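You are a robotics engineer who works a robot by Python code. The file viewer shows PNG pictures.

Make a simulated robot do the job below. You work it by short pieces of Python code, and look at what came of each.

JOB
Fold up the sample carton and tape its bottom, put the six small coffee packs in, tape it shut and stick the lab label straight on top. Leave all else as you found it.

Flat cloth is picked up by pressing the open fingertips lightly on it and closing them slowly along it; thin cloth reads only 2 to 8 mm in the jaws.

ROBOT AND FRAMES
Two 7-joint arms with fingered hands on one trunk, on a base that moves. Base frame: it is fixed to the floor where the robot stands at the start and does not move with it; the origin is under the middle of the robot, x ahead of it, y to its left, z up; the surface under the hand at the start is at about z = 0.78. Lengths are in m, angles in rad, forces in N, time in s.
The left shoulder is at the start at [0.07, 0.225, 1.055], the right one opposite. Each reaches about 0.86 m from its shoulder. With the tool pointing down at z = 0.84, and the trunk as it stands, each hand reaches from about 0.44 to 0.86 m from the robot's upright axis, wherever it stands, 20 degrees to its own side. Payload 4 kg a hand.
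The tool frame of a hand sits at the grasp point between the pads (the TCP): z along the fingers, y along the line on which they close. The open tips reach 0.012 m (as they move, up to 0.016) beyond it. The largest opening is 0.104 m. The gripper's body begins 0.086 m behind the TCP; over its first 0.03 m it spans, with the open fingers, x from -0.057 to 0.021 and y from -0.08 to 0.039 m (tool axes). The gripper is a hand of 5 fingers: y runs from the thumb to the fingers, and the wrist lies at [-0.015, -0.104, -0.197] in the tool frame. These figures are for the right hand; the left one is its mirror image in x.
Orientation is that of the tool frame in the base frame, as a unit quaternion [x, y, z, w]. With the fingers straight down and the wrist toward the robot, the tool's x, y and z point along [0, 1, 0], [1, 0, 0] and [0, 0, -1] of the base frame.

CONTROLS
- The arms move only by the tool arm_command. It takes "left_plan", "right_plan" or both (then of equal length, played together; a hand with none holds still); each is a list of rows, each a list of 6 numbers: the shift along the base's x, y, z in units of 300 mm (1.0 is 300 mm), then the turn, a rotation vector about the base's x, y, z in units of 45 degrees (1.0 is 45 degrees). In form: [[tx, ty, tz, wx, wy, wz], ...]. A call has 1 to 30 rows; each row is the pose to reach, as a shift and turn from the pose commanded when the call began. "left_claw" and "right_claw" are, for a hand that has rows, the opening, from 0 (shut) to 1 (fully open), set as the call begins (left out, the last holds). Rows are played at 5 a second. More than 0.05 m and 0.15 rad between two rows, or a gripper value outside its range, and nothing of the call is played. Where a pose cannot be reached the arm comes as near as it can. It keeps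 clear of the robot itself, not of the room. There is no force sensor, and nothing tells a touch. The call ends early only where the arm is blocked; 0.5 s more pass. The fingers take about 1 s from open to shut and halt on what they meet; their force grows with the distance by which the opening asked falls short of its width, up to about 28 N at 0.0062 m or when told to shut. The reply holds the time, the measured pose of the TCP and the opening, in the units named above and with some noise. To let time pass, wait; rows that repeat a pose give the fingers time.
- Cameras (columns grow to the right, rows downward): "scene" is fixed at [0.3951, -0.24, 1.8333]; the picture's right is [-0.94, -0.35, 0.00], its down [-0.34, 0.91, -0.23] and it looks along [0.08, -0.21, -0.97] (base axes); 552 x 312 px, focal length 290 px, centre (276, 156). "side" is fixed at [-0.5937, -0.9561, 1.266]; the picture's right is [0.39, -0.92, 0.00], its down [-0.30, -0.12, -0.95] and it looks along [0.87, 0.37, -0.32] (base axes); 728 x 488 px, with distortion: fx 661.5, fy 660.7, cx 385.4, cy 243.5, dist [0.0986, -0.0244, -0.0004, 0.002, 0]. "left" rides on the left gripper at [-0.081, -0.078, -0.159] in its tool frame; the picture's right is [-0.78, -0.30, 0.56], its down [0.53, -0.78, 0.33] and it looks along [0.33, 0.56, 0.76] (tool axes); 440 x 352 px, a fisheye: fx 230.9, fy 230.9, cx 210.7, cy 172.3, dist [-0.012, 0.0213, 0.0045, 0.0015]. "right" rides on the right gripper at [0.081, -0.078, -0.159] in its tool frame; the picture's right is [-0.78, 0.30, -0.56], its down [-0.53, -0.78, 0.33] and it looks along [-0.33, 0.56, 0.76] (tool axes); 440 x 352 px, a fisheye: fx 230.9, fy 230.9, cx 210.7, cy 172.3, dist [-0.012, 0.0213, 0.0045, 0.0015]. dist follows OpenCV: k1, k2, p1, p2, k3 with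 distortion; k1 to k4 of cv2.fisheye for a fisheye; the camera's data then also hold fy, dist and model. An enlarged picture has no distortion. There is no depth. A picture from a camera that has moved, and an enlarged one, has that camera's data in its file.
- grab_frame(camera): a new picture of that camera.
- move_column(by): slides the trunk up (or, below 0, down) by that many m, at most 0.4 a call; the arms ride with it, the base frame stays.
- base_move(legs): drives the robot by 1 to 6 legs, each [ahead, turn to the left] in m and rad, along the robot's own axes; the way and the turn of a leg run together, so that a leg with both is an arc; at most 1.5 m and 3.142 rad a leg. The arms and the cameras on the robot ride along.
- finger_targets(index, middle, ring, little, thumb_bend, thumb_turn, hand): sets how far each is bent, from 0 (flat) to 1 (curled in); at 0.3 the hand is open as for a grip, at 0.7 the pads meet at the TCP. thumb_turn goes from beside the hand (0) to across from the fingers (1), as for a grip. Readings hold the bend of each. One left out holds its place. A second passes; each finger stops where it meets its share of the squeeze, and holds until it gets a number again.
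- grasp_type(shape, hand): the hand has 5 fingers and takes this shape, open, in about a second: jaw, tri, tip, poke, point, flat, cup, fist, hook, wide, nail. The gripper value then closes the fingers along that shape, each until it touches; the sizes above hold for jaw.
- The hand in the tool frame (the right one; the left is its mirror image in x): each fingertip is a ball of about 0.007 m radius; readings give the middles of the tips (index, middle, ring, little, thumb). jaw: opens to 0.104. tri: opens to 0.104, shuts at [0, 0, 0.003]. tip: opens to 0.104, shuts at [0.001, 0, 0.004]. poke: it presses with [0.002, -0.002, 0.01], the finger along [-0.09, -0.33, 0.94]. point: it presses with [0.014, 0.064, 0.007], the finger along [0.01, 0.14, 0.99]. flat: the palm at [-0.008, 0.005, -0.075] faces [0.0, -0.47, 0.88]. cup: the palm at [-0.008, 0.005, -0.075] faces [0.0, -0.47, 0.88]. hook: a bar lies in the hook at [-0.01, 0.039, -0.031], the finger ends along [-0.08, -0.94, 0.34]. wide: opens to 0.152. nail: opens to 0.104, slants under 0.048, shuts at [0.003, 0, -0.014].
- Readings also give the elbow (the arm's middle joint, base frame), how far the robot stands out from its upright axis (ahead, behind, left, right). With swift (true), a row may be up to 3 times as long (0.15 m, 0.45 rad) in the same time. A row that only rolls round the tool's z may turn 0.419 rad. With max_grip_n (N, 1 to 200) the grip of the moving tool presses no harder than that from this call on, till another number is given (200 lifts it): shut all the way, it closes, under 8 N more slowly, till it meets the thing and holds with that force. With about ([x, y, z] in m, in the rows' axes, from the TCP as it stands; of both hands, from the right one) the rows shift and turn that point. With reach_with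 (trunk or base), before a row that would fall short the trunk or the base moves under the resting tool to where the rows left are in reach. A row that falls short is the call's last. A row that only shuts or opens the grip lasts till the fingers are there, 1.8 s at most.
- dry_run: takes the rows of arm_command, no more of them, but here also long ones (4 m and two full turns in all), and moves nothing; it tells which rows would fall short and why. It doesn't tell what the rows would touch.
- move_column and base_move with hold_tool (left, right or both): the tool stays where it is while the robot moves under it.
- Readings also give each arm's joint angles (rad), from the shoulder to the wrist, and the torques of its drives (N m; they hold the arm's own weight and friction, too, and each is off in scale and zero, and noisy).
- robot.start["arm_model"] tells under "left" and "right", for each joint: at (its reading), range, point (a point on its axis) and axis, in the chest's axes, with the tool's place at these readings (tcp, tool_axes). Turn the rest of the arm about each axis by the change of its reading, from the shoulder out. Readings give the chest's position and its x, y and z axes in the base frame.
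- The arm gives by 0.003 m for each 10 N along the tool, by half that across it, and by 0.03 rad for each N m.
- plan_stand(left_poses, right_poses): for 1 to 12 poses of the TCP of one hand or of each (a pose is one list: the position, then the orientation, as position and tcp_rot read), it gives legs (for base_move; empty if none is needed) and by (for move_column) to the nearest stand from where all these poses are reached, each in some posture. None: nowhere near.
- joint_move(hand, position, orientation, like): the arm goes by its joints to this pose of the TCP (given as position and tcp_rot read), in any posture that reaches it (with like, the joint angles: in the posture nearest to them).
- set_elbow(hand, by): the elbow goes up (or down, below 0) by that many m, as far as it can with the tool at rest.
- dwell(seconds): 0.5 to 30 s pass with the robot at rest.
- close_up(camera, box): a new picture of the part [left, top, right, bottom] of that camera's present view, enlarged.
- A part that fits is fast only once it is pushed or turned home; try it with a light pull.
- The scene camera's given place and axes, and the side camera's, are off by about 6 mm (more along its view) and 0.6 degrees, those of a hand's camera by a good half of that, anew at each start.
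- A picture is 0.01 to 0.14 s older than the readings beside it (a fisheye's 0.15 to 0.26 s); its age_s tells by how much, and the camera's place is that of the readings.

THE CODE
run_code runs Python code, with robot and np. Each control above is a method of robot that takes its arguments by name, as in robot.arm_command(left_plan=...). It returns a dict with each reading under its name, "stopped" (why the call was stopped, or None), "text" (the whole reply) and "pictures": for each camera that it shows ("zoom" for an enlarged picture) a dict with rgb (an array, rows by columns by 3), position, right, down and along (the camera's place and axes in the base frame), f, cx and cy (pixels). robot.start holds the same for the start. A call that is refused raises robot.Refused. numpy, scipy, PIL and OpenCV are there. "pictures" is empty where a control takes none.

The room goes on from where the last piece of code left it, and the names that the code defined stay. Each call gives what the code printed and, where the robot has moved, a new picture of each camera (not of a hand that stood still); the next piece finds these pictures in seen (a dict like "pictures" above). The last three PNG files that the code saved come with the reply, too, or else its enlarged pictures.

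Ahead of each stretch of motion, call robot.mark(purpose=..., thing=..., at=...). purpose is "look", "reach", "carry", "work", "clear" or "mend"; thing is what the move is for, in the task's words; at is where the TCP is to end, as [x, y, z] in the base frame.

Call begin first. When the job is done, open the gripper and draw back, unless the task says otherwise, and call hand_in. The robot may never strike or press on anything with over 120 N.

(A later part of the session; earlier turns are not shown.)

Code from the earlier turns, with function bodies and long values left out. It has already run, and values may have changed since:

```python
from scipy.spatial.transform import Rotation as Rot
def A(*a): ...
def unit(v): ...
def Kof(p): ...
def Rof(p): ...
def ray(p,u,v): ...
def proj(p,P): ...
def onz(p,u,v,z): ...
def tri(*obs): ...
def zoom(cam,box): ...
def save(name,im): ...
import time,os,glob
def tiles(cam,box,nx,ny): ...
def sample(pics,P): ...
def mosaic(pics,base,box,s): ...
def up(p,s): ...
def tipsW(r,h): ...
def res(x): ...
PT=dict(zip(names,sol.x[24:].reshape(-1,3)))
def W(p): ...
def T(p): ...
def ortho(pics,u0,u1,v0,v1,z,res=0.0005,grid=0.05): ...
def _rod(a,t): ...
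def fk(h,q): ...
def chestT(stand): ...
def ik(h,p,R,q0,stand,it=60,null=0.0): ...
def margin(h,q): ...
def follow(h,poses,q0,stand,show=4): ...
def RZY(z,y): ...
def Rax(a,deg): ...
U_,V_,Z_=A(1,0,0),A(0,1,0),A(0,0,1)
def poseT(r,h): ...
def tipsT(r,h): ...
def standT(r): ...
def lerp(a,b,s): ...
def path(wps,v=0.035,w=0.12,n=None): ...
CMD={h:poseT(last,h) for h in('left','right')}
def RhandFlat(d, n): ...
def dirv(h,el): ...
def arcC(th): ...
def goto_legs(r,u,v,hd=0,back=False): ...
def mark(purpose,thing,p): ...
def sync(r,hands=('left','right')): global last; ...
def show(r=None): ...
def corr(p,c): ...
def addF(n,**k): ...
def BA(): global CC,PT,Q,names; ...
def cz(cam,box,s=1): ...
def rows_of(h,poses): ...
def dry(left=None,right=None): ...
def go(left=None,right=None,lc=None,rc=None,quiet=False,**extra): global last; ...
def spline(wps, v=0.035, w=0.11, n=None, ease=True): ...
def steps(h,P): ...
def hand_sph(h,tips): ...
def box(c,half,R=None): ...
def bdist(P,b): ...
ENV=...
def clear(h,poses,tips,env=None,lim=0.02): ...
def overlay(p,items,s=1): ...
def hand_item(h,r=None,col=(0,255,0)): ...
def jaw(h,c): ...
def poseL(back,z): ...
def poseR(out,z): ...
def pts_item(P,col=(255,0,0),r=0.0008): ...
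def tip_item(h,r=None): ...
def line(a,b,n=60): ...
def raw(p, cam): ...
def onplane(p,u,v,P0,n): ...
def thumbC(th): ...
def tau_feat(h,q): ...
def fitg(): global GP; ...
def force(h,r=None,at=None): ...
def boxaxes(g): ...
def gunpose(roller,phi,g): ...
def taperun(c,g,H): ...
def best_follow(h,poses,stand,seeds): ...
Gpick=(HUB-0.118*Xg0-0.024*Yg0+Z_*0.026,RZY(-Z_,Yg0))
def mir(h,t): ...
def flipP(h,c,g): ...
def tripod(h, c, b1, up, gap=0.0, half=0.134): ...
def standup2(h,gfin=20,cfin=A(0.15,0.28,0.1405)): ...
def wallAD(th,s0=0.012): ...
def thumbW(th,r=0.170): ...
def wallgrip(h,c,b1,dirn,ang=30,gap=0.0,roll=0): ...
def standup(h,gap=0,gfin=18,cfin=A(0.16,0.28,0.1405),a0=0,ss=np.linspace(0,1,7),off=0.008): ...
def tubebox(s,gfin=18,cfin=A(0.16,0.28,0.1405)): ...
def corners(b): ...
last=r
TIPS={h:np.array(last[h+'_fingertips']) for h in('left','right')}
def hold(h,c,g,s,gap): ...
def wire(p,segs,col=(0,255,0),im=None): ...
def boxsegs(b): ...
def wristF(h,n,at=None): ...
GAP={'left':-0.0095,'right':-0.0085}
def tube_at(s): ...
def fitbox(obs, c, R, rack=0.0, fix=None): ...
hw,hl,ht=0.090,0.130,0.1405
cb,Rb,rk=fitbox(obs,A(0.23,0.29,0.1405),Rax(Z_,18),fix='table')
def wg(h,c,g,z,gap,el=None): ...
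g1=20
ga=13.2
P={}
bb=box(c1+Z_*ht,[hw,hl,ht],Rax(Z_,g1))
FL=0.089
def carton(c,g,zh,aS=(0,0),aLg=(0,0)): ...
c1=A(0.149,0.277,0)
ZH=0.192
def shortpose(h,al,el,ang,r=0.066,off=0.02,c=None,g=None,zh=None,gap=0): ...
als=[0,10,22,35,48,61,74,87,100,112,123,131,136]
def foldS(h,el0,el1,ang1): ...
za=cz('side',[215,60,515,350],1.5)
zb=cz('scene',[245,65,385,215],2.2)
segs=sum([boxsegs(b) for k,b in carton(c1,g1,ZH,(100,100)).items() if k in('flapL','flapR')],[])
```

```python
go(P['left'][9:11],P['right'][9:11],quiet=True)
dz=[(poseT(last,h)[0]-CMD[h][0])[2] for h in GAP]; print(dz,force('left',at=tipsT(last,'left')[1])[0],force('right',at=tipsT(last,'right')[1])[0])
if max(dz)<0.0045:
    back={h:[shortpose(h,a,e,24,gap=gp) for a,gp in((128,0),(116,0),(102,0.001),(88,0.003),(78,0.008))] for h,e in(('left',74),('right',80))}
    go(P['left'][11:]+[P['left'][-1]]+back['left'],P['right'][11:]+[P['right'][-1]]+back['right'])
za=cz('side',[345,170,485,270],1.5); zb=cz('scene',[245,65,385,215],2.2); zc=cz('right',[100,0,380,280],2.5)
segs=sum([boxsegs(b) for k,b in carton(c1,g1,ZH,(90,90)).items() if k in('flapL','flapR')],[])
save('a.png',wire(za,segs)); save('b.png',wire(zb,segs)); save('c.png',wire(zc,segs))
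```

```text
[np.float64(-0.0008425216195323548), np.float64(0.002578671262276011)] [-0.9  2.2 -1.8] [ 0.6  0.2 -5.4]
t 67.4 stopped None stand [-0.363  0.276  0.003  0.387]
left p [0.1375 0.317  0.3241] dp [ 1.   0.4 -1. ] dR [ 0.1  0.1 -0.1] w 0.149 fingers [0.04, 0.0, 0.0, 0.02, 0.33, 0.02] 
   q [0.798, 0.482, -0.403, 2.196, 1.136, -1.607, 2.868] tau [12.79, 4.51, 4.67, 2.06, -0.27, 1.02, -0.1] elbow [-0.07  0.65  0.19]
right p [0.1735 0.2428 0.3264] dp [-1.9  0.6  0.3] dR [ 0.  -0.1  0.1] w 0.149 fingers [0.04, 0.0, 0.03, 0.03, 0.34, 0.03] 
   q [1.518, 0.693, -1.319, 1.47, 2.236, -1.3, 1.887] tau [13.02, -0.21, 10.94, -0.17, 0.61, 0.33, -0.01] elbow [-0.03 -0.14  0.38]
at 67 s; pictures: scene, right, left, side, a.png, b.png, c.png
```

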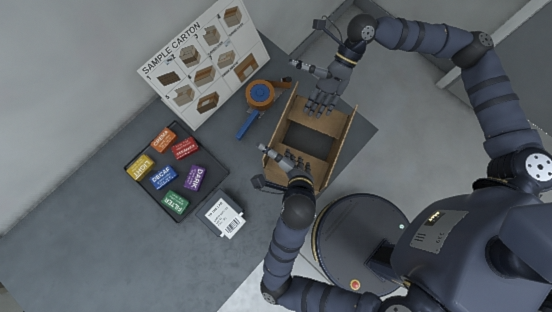

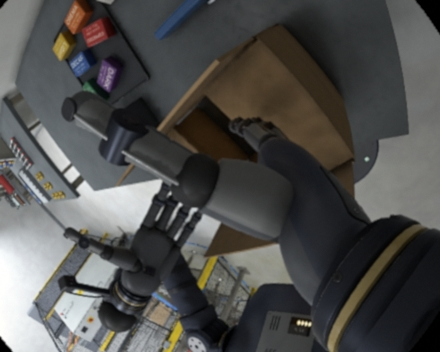

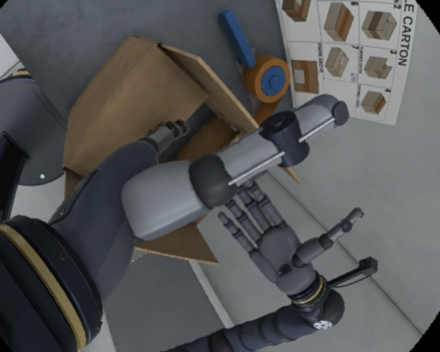

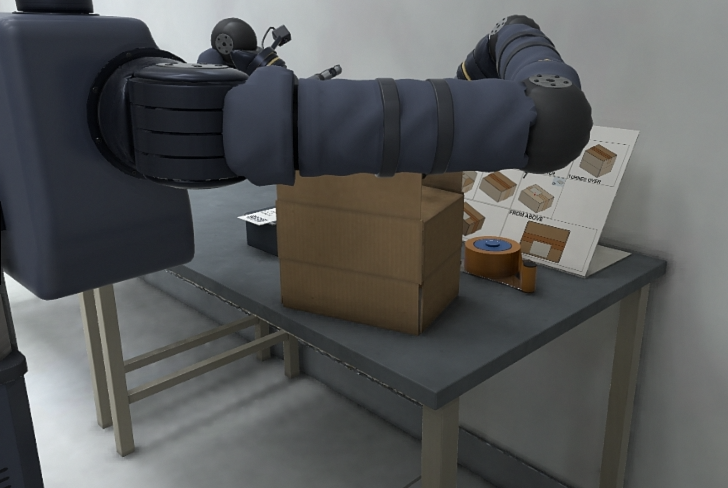

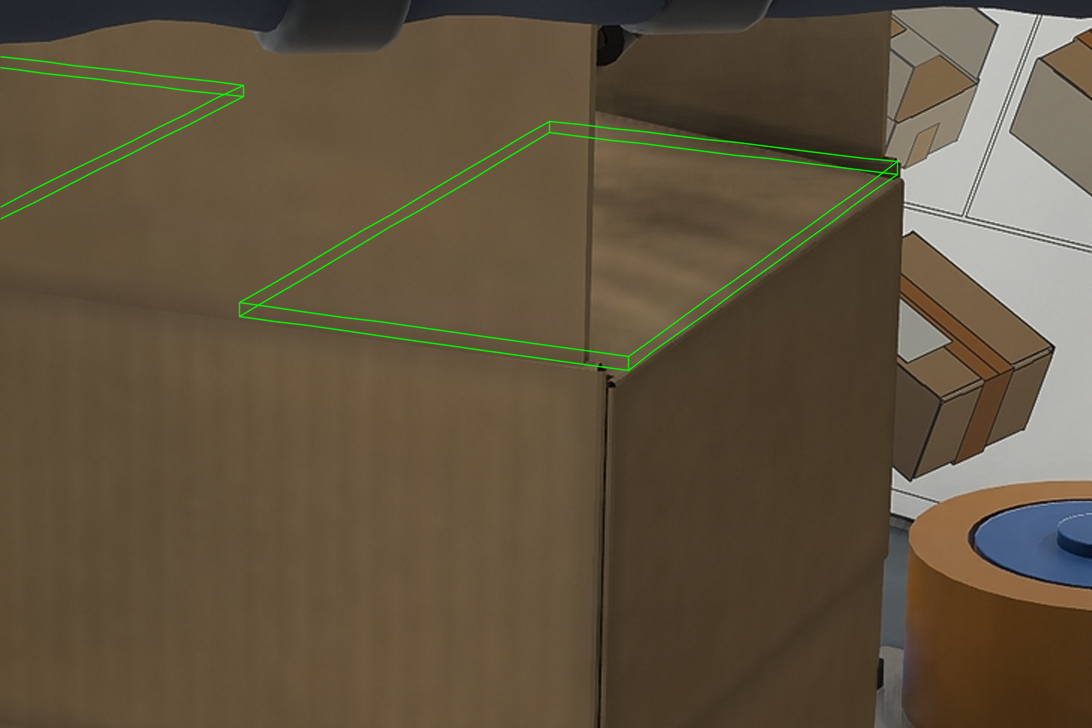

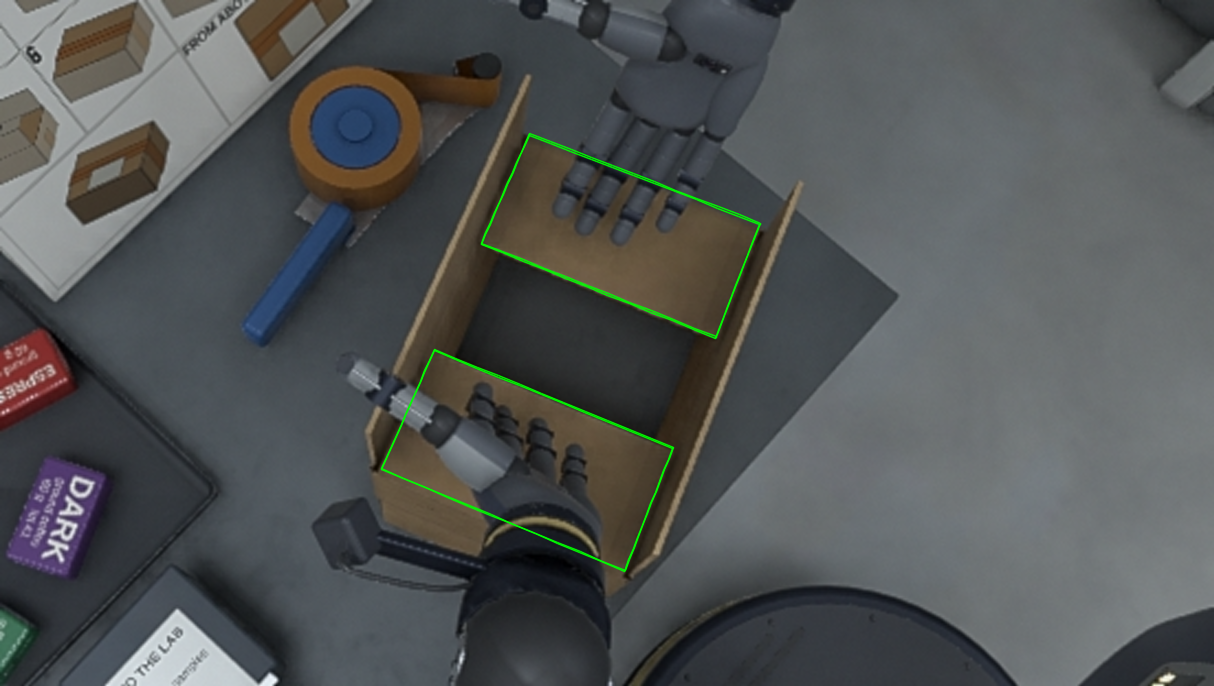

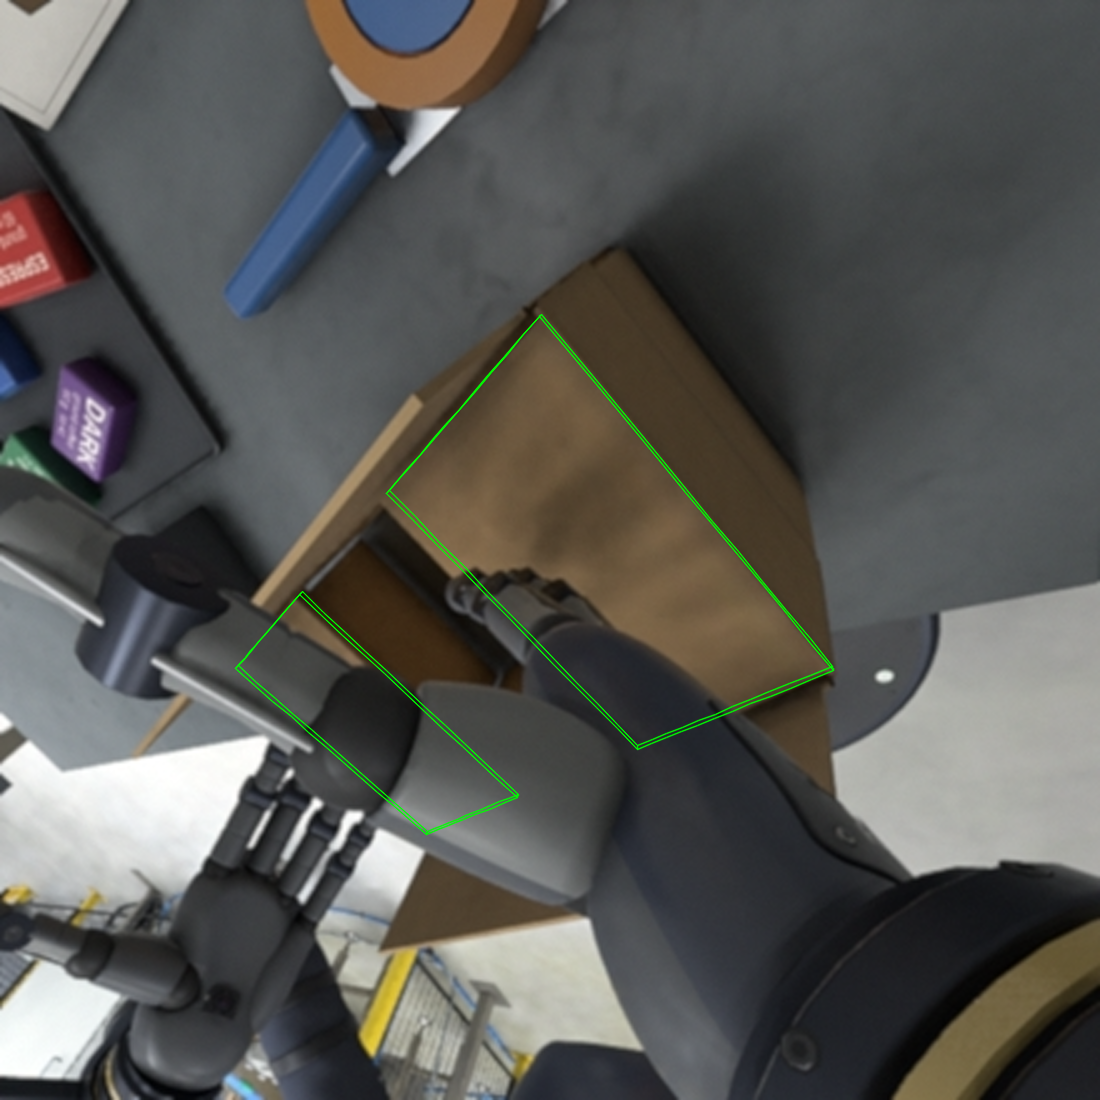

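```python
def flipT(h,c,g,psi0=180):
    b1,b2=boxaxes(g); n=b2 if h=='right' else -b2; out=[]
    for s in np.linspace(0,1,9):
        ps=np.radians(psi0-180*s); up=b1*np.cos(ps)+Z_*np.sin(ps); z=0.13+(0.052-0.13)*s+0.11*np.sin(np.pi*s)
        out.append((A(c[0],c[1],z)-n*0.102,RZY(n,-up)))
    return out
def holdL(c,g,zh): b1,b2=boxaxes(g); return [(A(c[0],c[1],zh+0.013)+b1*0.03+b2*x,RZY(-Z_,-b2)) for x in(0,0.11)]
sR=[[0.6,0.8,-0.6,1.6,1.0,-0.5,0],[1.0,0.8,-1.0,1.4,2.0,-1.2,1.5]]; sL=sR
t0=time.time()
for g in(70,80):
  for su in(-0.40,-0.33):
    for sv in(0.30,0.38,0.46):
      for hd in(-15,0):
        c=(0.17,0.18); st=(su,sv,np.radians(hd))
        a=best_follow('right',taperun(c,g,0.195)[::2],st+(0.5,),sR[:1]); b=best_follow('right',[Gpick],st+(0.42,),sR[:1])
        f=best_follow('right',flipT('right',c,g),st+(0.33,),sR[1:]); fl=best_follow('left',flipT('left',c,g),st+(0.33,),sR[1:]); hl_=best_follow('left',holdL(c,g,0.195),st+(0.5,),sR[:1])
        print(g,su,sv,hd,[None if x is None else float(x[0]) for x in(a,b,f,fl,hl_)])
print(time.time()-t0)
```

```text
70 -0.4 0.3 -15 [0.15, None, 0.05, None, 0.65]
70 -0.4 0.3 0 [-0.26, None, 0.03, None, 0.42]
70 -0.4 0.38 -15 [0.15, None, None, None, 0.61]
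70 -0.4 0.38 0 [-0.02, None, 0.01, None, 0.14]
70 -0.4 0.46 -15 [0.23, None, None, None, 0.34]
70 -0.4 0.46 0 [0.12, 0.16, None, None, None]
70 -0.33 0.3 -15 [-0.44, None, -0.01, None, 0.72]
70 -0.33 0.3 0 [-1.7, 0.27, 0.03, None, 0.54]
70 -0.33 0.38 -15 [-0.34, None, 0.08, -0.03, 0.68]
70 -0.33 0.38 0 [-1.45, 0.47, -5.14, None, 0.3]
70 -0.33 0.46 -15 [0.08, 0.2, None, None, 0.44]
70 -0.33 0.46 0 [-0.06, 0.64, None, None, 0.03]
80 -0.4 0.3 -15 [0.19, None, None, None, 0.76]
80 -0.4 0.3 0 [0.04, None, None, None, 0.46]
80 -0.4 0.38 -15 [0.25, None, None, None, 0.63]
80 -0.4 0.38 0 [0.13, None, None, None, 0.21]
80 -0.4 0.46 -15 [None, None, None, None, 0.38]
80 -0.4 0.46 0 [0.28, 0.16, None, None, None]
80 -0.33 0.3 -15 [0.01, None, 0.03, 0.03, 0.68]
80 -0.33 0.3 0 [-1.3, 0.27, 0.05, 0.03, 0.56]
80 -0.33 0.38 -15 [0.09, None, None, -0.04, 0.68]
80 -0.33 0.38 0 [-0.2, 0.47, None, 0.05, 0.33]
80 -0.33 0.46 -15 [0.24, 0.2, None, -0.08, 0.45]
80 -0.33 0.46 0 [0.16, 0.64, None, None, 0.06]
9.563786745071411
at 67 s; pictures: none, as the robot has not moved
```

```python
mark('clear','sample carton',CMD['right'][0]+Z_*0.13)
r=robot.move_column(by=0.13); sync(r)
print(tipsT(r,'left')[:,2].min(),tipsT(r,'right')[:,2].min(),T(r['left_elbow']),T(r['right_elbow']))
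mark('reach','sample carton',A(0.064,0.246,0.262))
legs=goto_legs(last,-0.335,0.44,np.radians(-10)); print(legs)
r=robot.base_move(legs=legs); sync(r); show()
za=cz('side',[215,100,515,350],1.5); zb=cz('scene',[245,65,385,215],2.2)
segs=sum([boxsegs(b) for k,b in carton(c1,g1,ZH,(90,90)).items() if k[:4]=='flap'],[])
save('a.png',wire(za,segs)); save('b.png',wire(zb,segs))
```

```text
0.3494058804112326 0.35220580127971307 [-0.0726  0.6491  0.3217] [-0.0273 -0.1452  0.5063]
[[0, 1.3943408282677403], [0.16829660381740558, 0], [0, -1.5680821766619084]]
t 78.6 stopped None stand [-0.338  0.442 -0.139  0.515]
left p [0.1644 0.4124 0.454 ] dp [0. 0. 0.] dR [0. 0. 0.] w 0.149 fingers [0.04, 0.0, 0.03, 0.02, 0.33, 0.02] 
   q [0.798, 0.48, -0.4, 2.197, 1.136, -1.609, 2.866] tau [12.68, 4.29, 4.78, 1.8, -0.17, 0.92, -0.14] elbow [0.01 0.77 0.32]
right p [0.1909 0.3324 0.4575] dp [0. 0. 0.] dR [0. 0. 0.] w 0.149 fingers [0.04, 0.0, 0.03, 0.03, 0.34, 0.03] 
   q [1.517, 0.691, -1.312, 1.47, 2.232, -1.304, 1.89] tau [12.48, -0.32, 9.92, -0.21, 0.58, 0.4, -0.02] elbow [-0.06 -0.02  0.51]
at 79 s; pictures: scene, right, left, side, a.png, b.png
```

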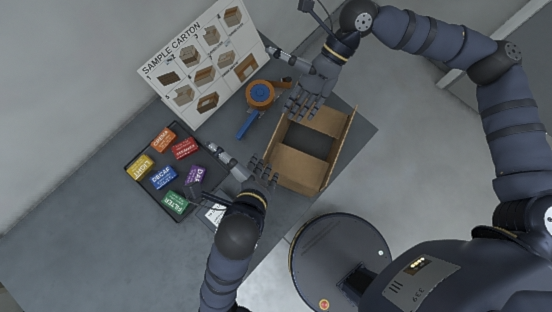

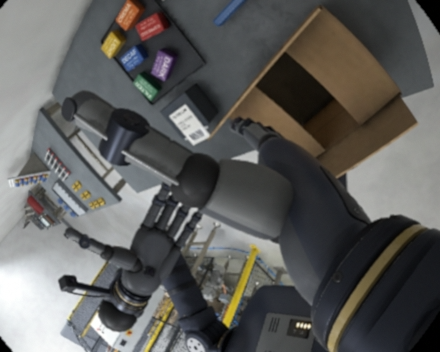

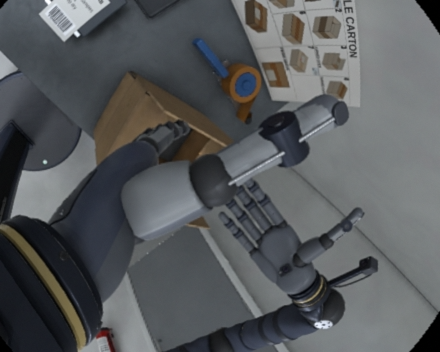

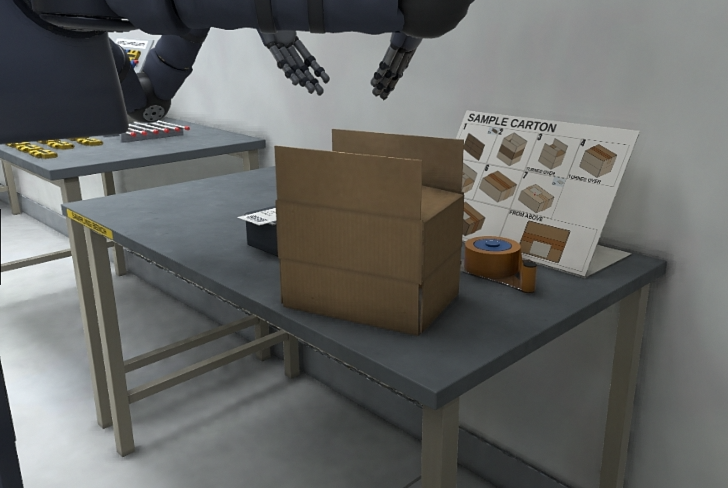

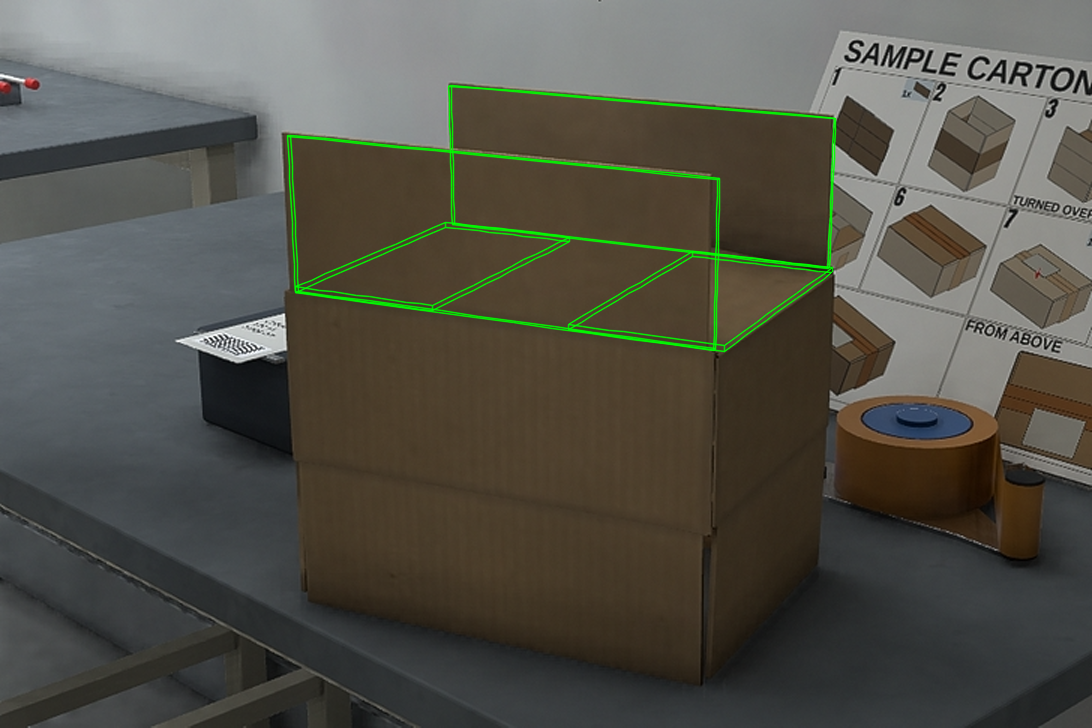

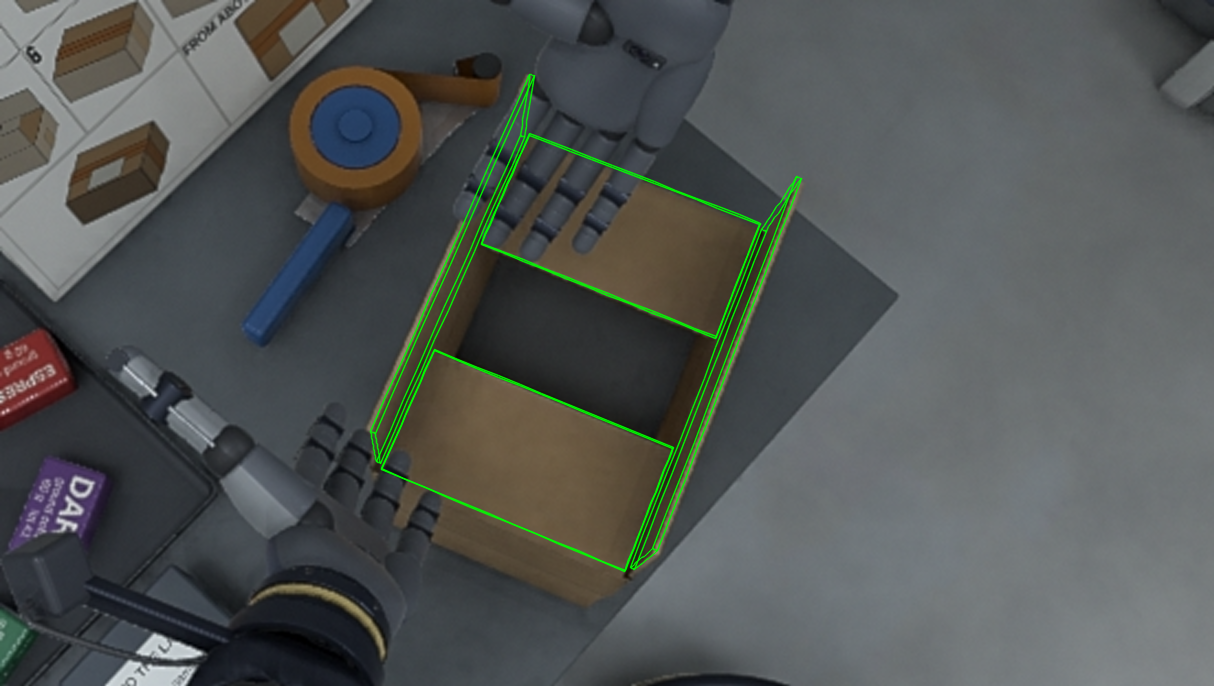

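```python
c1=A(0.148,0.278,0); c2=A(0.17,0.18,0); g2=80
def mutual(PL,PR_,tl,tr):
    CL,RL,_=hand_sph('left',tl); CR,RR_,_=hand_sph('right',tr); n=max(len(PL),len(PR_)); best=(9,0)
    for i in range(n):
        a=PL[min(i,len(PL)-1)]; b=PR_[min(i,len(PR_)-1)]
        d=np.linalg.norm((a[0]+a[1].apply(CL))[:,None]-(b[0]+b[1].apply(CR))[None],axis=2)-RL[:,None]-RR_[None]
        if d.min()<best[0]: best=(round(float(d.min()),3),i)
    print('hand to hand',best)
def pinchN(c,g,dz=0):
    b1,b2=boxaxes(g); return (A(c[0],c[1],0.256+dz)-b2*0.0905+b1*0.005,RZY(-Z_,b2))
def beak(h,al,c,g,zh,r,gap=0,tilt=25,s1=0.0):
    b1,b2=boxaxes(g); n=b2 if h=='right' else -b2; a=np.radians(al); t=np.radians(tilt)
    fd=Z_*np.cos(a)+n*np.sin(a); fn=-n*np.cos(a)+Z_*np.sin(a); R=RZY(-Z_*np.cos(t)+n*np.sin(t),n)
    tp=R.apply(jaw(h,0)[[0,1,2,4]]); k=np.argmin(tp@fn); m=tp[k]-b1*(tp[k]@b1)
    return (A(c[0],c[1],zh)-n*0.0905+b1*(s1+0.008)+fd*r+fn*(0.009+gap)-m,R)
waitL=beak('left',0,c2,g2,ZH,0.074,gap=0.11); waitL=(waitL[0]+Z_*0.07,waitL[1])
midL=(A(0.22,0.47,0.40),RZY(-Z_,U_))
PL=spline([CMD['left'],midL,waitL],n=28)
PRr=spline([CMD['right'],pinchN(c1,g1,0.09),pinchN(c1,g1,0.045)],n=24)+path([pinchN(c1,g1,0.045),pinchN(c1,g1)],n=4)
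print(steps('left',PL),steps('right',PRr)); E={**ENV,**carton(c1,g1,ZH,(86,86))}
clear('left',PL,jaw('left',1),E); clear('right',PRr[:20],TIPS['right'],E);clear('right',PRr,jaw('right',0.45),E); mutual(PL,PRr,jaw('left',1),TIPS['right'])
def turn_at(s):
    c=c1+(c2-c1)*s; c[0]+=0.018*np.sin(np.pi*s); return c,g1+(g2-g1)*s
ss=np.linspace(0,1,15)[1:]; ss=0.6*ss+0.4*(0.5-0.5*np.cos(np.pi*ss))
TURN=[pinchN(*turn_at(s)) for s in ss]
print([tuple(np.round([corners(box(turn_at(s)[0],[0.092,0.133,0.1],Rax(Z_,turn_at(s)[1])))[:,0].min(),corners(box(turn_at(s)[0],[0.092,0.133,0.1],Rax(Z_,turn_at(s)[1])))[:,0].max()],3)) for s in ss[::2]])
mutual([waitL],TURN,jaw('left',0),jaw('right',0))
dry(PL[1::2]+[waitL]*14,PRr[1::2]+TURN)
```

```text
(np.float64(0.009), 0.167) (np.float64(0.0217), 0.111)
left clearance {}
right clearance {}
right clearance {}
hand to hand (0.056, 14)
[(np.float64(0.015), np.float64(0.288)), (np.float64(0.014), np.float64(0.308)), (np.float64(0.015), np.float64(0.326)), (np.float64(0.016), np.float64(0.338)), (np.float64(0.017), np.float64(0.339)), (np.float64(0.019), np.float64(0.332)), (np.float64(0.021), np.float64(0.322))]
hand to hand (0.14, 0)
every row is in reach
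left fingertips at the last pose, as now bent (base frame): [[0.44, -0.486, 1.173], [0.452, -0.508, 1.18], [0.476, -0.51, 1.176], [0.507, -0.501, 1.179], [0.429, -0.322, 1.178]]
right fingertips at the last pose, as now bent (base frame): [[0.367, -0.606, 1.056], [0.393, -0.606, 1.055], [0.405, -0.627, 1.057], [0.411, -0.655, 1.07], [0.222, -0.654, 1.115]]
at 79 s; pictures: scene, side
```

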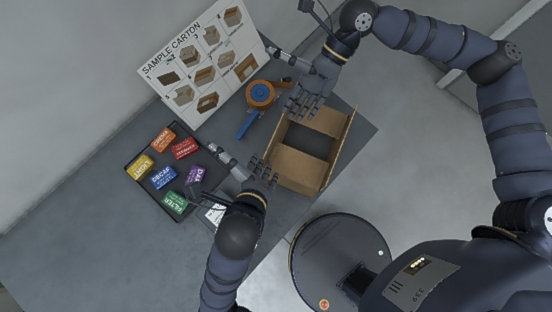

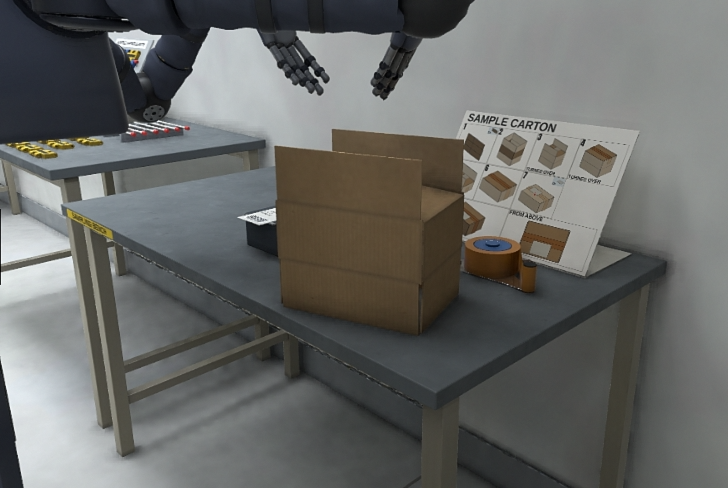

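```python
mark('reach','sample carton',pinchN(c1,g1)[0])
last=robot.grasp_type(shape='jaw',hand='left')
PL=spline([CMD['left'],midL,waitL],n=27,ease=False)
PRr=spline([CMD['right'],pinchN(c1,g1,0.09),pinchN(c1,g1,0.045)],n=23)+path([pinchN(c1,g1,0.045),pinchN(c1,g1)],n=4)
print(steps('left',PL))
go(PL,PRr,lc=0.0,rc=0.4)
b1,b2=boxaxes(g1); print((tipsT(last,'right')-c1)@np.array([b2,b1,Z_]).T)
```

```text
(np.float64(0.0123), 0.141)
t 85.5 stopped None stand [-0.337  0.442 -0.139  0.518]
left p [0.1989 0.3962 0.3372] dp [-1.   0.6  0.5] dR [-0.1  0.1  0.1] w 0.0198 jaw [0.43, 0.74, 0.58, 0.58, 0.75, 1.0] 
   q [1.063, 0.583, -0.93, 1.518, 1.955, -1.148, -0.935] tau [16.98, 4.25, 7.43, 3.58, 0.66, 0.68, -0.03] elbow [0.04 0.79 0.39]
right p [0.0596 0.2532 0.2564] dp [-1.7  1.5  0.4] dR [ 0.  -0.3 -0.1] w 0.042 jaw [0.54, 0.54, 0.54, 0.54, 0.53, 1.0] 
   q [1.309, 1.014, -1.552, 2.386, 0.787, -1.147, 1.016] tau [7.64, 1.62, 8.04, 1.22, -0.64, 0.32, 0.09] elbow [-0.16 -0.08  0.47]
[[-0.0636  0.0129  0.2518]
 [-0.0653 -0.0044  0.2521]
 [-0.0637 -0.0205  0.2565]
 [-0.0618 -0.0354  0.2688]
 [-0.1216  0.0071  0.2535]]
at 86 s; pictures: scene, right, left, side
```

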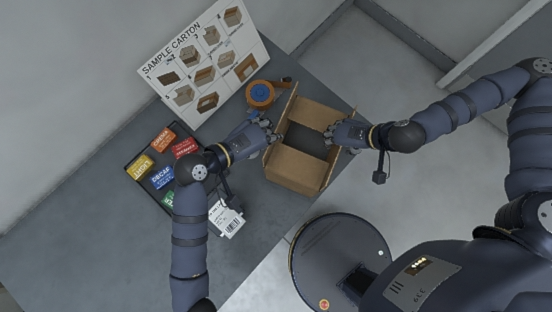

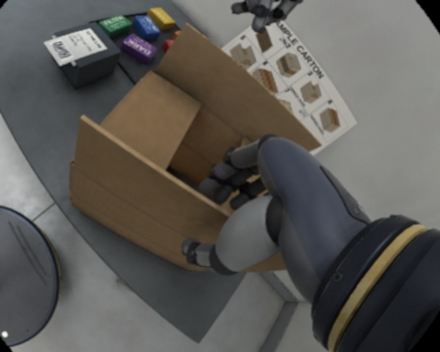

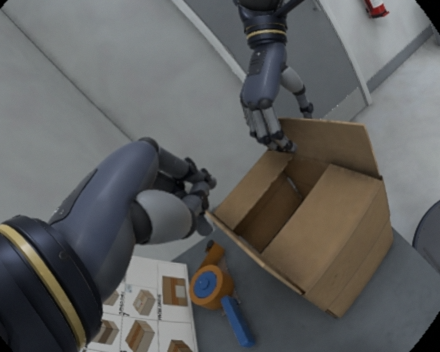

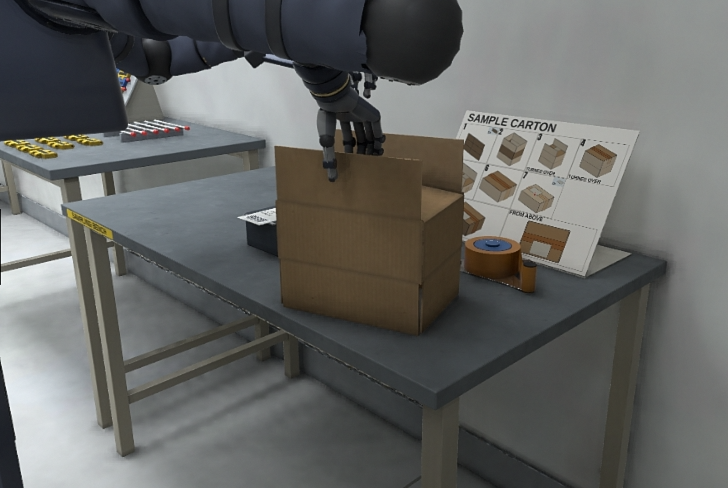

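```python
mark('carry','sample carton',TURN[-1][0])
go([waitL]*3,[CMD['right']]*3,lc=0.45,rc=0.0)
go(None,TURN)
za=cz('side',[255,100,555,370],1.5); zb=cz('scene',[255,55,405,205],2.2)
segs=sum([boxsegs(b) for k,b in carton(c2,g2,ZH,(90,90)).items() if k[:4]=='flap'],[])
save('a.png',wire(za,segs)); save('b.png',wire(zb,segs))
```

```text
t 87.8 stopped None stand [-0.337  0.442 -0.139  0.518]
left p [0.1991 0.3962 0.3371] dp [-0.8  0.5  0.4] dR [-0.   0.1  0. ] w 0.0453 jaw [0.52, 0.52, 0.52, 0.52, 0.53, 1.0] 
   q [1.063, 0.583, -0.93, 1.52, 1.953, -1.148, -0.935] tau [16.24, 3.34, 6.95, 2.98, 0.73, 0.77, -0.06] elbow [0.04 0.79 0.39]
right p [0.0599 0.2529 0.2562] dp [-1.4  1.2  0.2] dR [ 0.  -0.3  0. ] w 0.0001 jaw [0.7, 0.71, 0.72, 0.72, 0.68, 1.0] 
   q [1.309, 1.014, -1.552, 2.384, 0.787, -1.145, 1.014] tau [7.64, 2.95, 8.56, 1.46, -0.55, 0.35, 0.09] elbow [-0.16 -0.08  0.47]
t 91.1 stopped None stand [-0.337  0.442 -0.139  0.515]
left p [0.1992 0.396  0.337 ] dp [-0.7  0.4  0.3] dR [-0.   0.1  0. ] w 0.0453 jaw [0.52, 0.52, 0.52, 0.52, 0.53, 1.0] 
   q [1.08, 0.59, -0.946, 1.522, 1.969, -1.14, -0.934] tau [16.52, 3.29, 7.42, 2.61, 0.73, 0.73, -0.04] elbow [0.04 0.79 0.39]
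right p [0.1497 0.0912 0.2561] dp [ 0.3 -0.5  0.1] dR [ 0.2 -0.1  0. ] w 0.0001 jaw [0.7, 0.71, 0.72, 0.72, 0.69, 1.0] 
   q [1.395, 1.031, -1.504, 1.47, 2.101, -1.211, -1.237] tau [11.06, 2.52, 10.09, 0.67, 0.61, 0.23, 0.08] elbow [-0.15 -0.09  0.48]
at 91 s; pictures: scene, right, left, side, a.png, b.png
```

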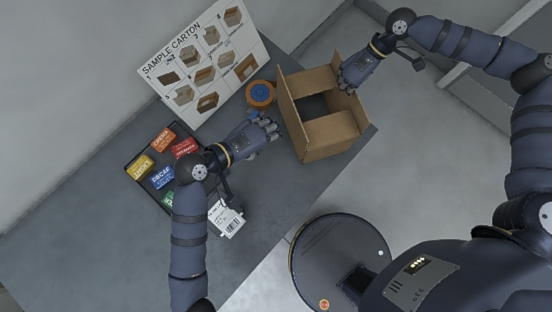

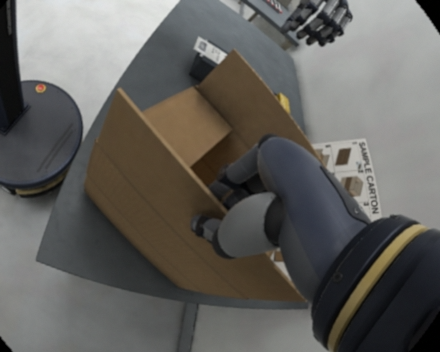

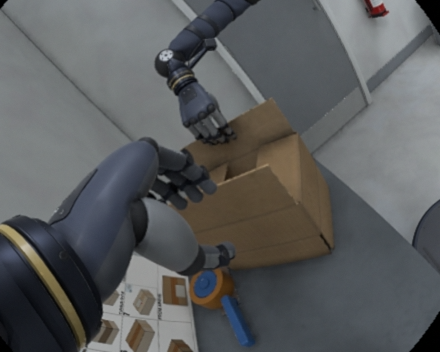

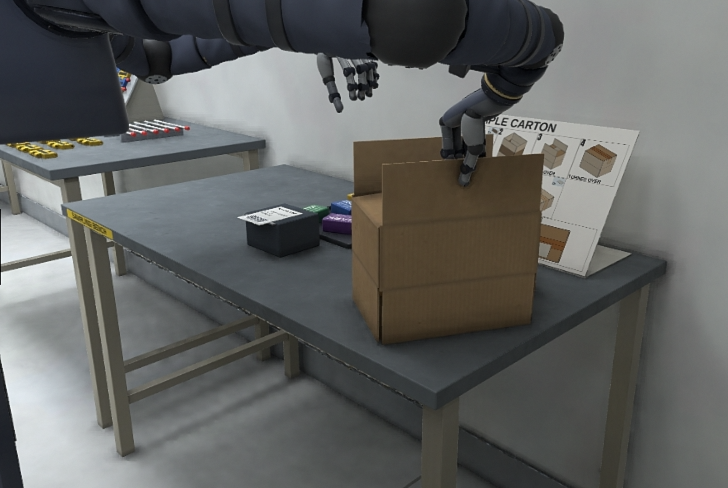

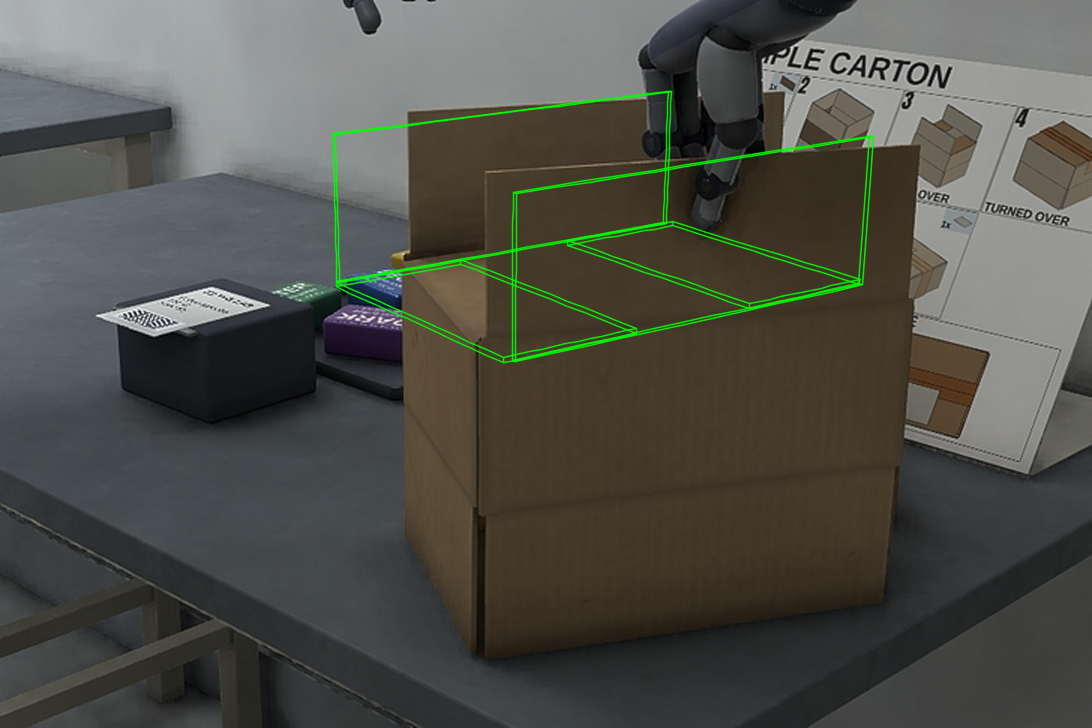

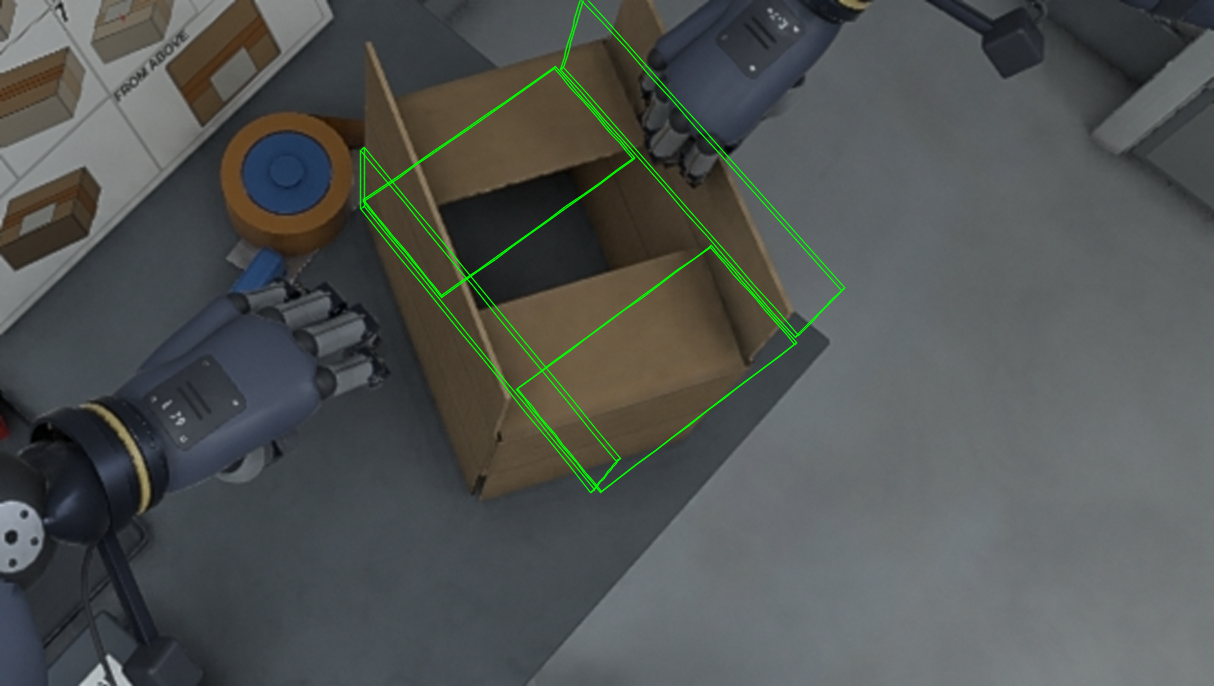

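```python
HZ=0.0515
obs=[(zb,(369,43),(hw,-0.127,ht)),(zb,(511,399),(hw,0.127,ht)),(zb,(794,315),(-hw,0.127,ht)),(zb,(478,496),(hw,hl,-ht)),(zb,(748,362),(-hw,hl,HZ)),(zb,(500,440),(hw,hl,HZ)),
(za,(485,171),(-hw,0.127,ht)),(za,(919,146),(-hw,-0.127,ht)),(za,(408,112),(hw,0.127,ht)),(za,(782,93),(hw,-0.127,ht)),(za,(481,657),(-hw,hl,-ht)),(za,(884,600),(-hw,-0.127,-ht)),(za,(480,341),(-hw,hl,HZ))]
cb,Rb,rk=fitbox(obs,A(0.2,0.18,0.1405),Rax(Z_,62),fix='table')
print(corners(box(cb,[0.092,0.133,ht],Rb))[::2,:2]); print(proj(zb,PT['hub']))
zc=cz('left',[170,200,290,350],2); save('c.png',overlay(zc,[pts_item([T(PT[k]) for k in('hub','roller','plateN','plateF')])]))
```

```text
centre [0.2006 0.1685 0.1413] yaw,pitch,roll [62.7  0.1 -0. ] rack -2.1 res mm [ 0.8  0.1  1.1 -0.3 -2.7 -1.2 -2.   2.3  1.5 -0.1 -0.3 -0.2  0.6  2.6 -0.8  0.3  0.   1.1  1.3 -0.3 -0.1  1.3 -1.8 -0.3  0.4 -0.9]
[[0.2767 0.0256]
 [0.0402 0.1474]
 [0.361  0.1891]
 [0.1245 0.311 ]]
[[287.557  170.9431]]
at 91 s; pictures: c.png
```

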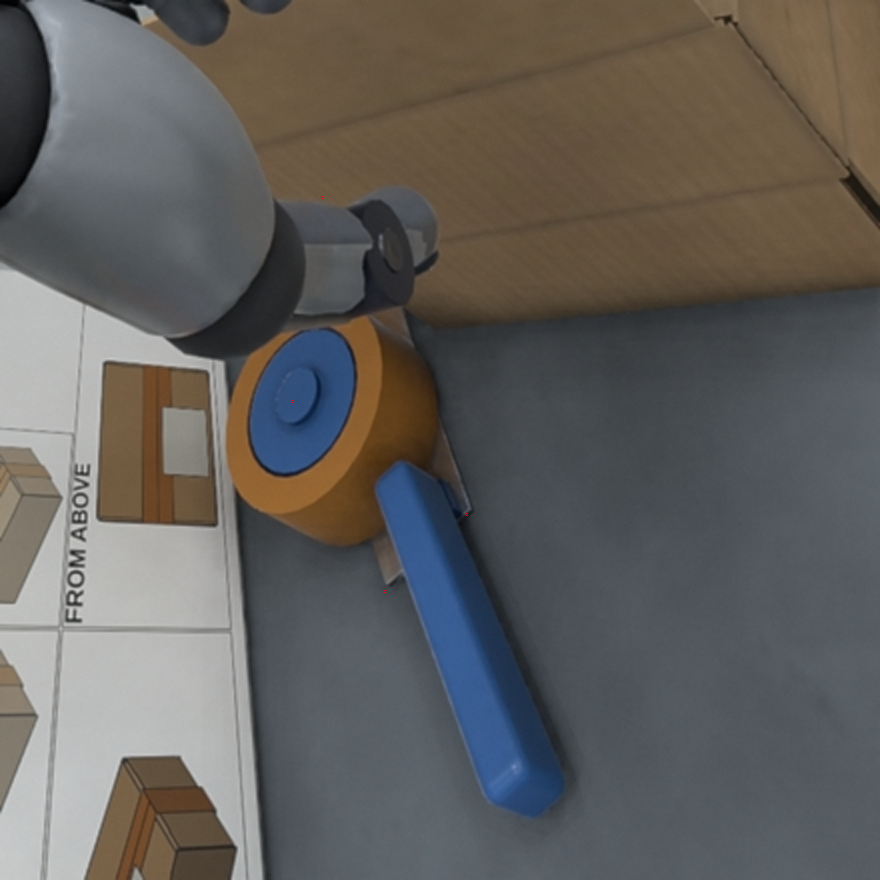

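```python
p0,R0=CMD['right']
PRr=[(p0+A(0.002,0.001,0)*s,Rax(Z_,19*s)*R0) for s in(0.1,0.3,0.55,0.8,0.95,1.0)]
go(None,PRr)
za=cz('side',[255,100,555,370],1.5); zb=cz('scene',[255,55,405,205],2.2)
segs=sum([boxsegs(b) for k,b in carton(c2,g2,ZH,(90,90)).items() if k[:4]=='flap'],[])
save('a.png',wire(za,segs)); save('b.png',wire(zb,segs))
```

```text
t 92.6 stopped None stand [-0.337  0.442 -0.139  0.515]
left p [0.1993 0.3961 0.337 ] dp [-0.6  0.5  0.3] dR [-0.   0.1  0. ] w 0.0453 jaw [0.52, 0.52, 0.52, 0.52, 0.53, 1.0] 
   q [1.08, 0.59, -0.946, 1.522, 1.969, -1.14, -0.934] tau [16.45, 3.76, 7.41, 2.31, 0.74, 0.72, -0.03] elbow [0.04 0.79 0.39]
right p [0.1525 0.0924 0.2579] dp [ 1.1 -0.4  1.9] dR [-0.3  0.  -0. ] w 0.0001 jaw [0.7, 0.71, 0.73, 0.72, 0.69, 1.0] 
   q [1.393, 0.913, -1.477, 1.312, 2.122, -1.45, -1.531] tau [11.09, 2.65, 9.12, 0.83, 0.7, 0.04, 0.1] elbow [-0.12 -0.07  0.48]
at 93 s; pictures: scene, right, side, a.png, b.png
```

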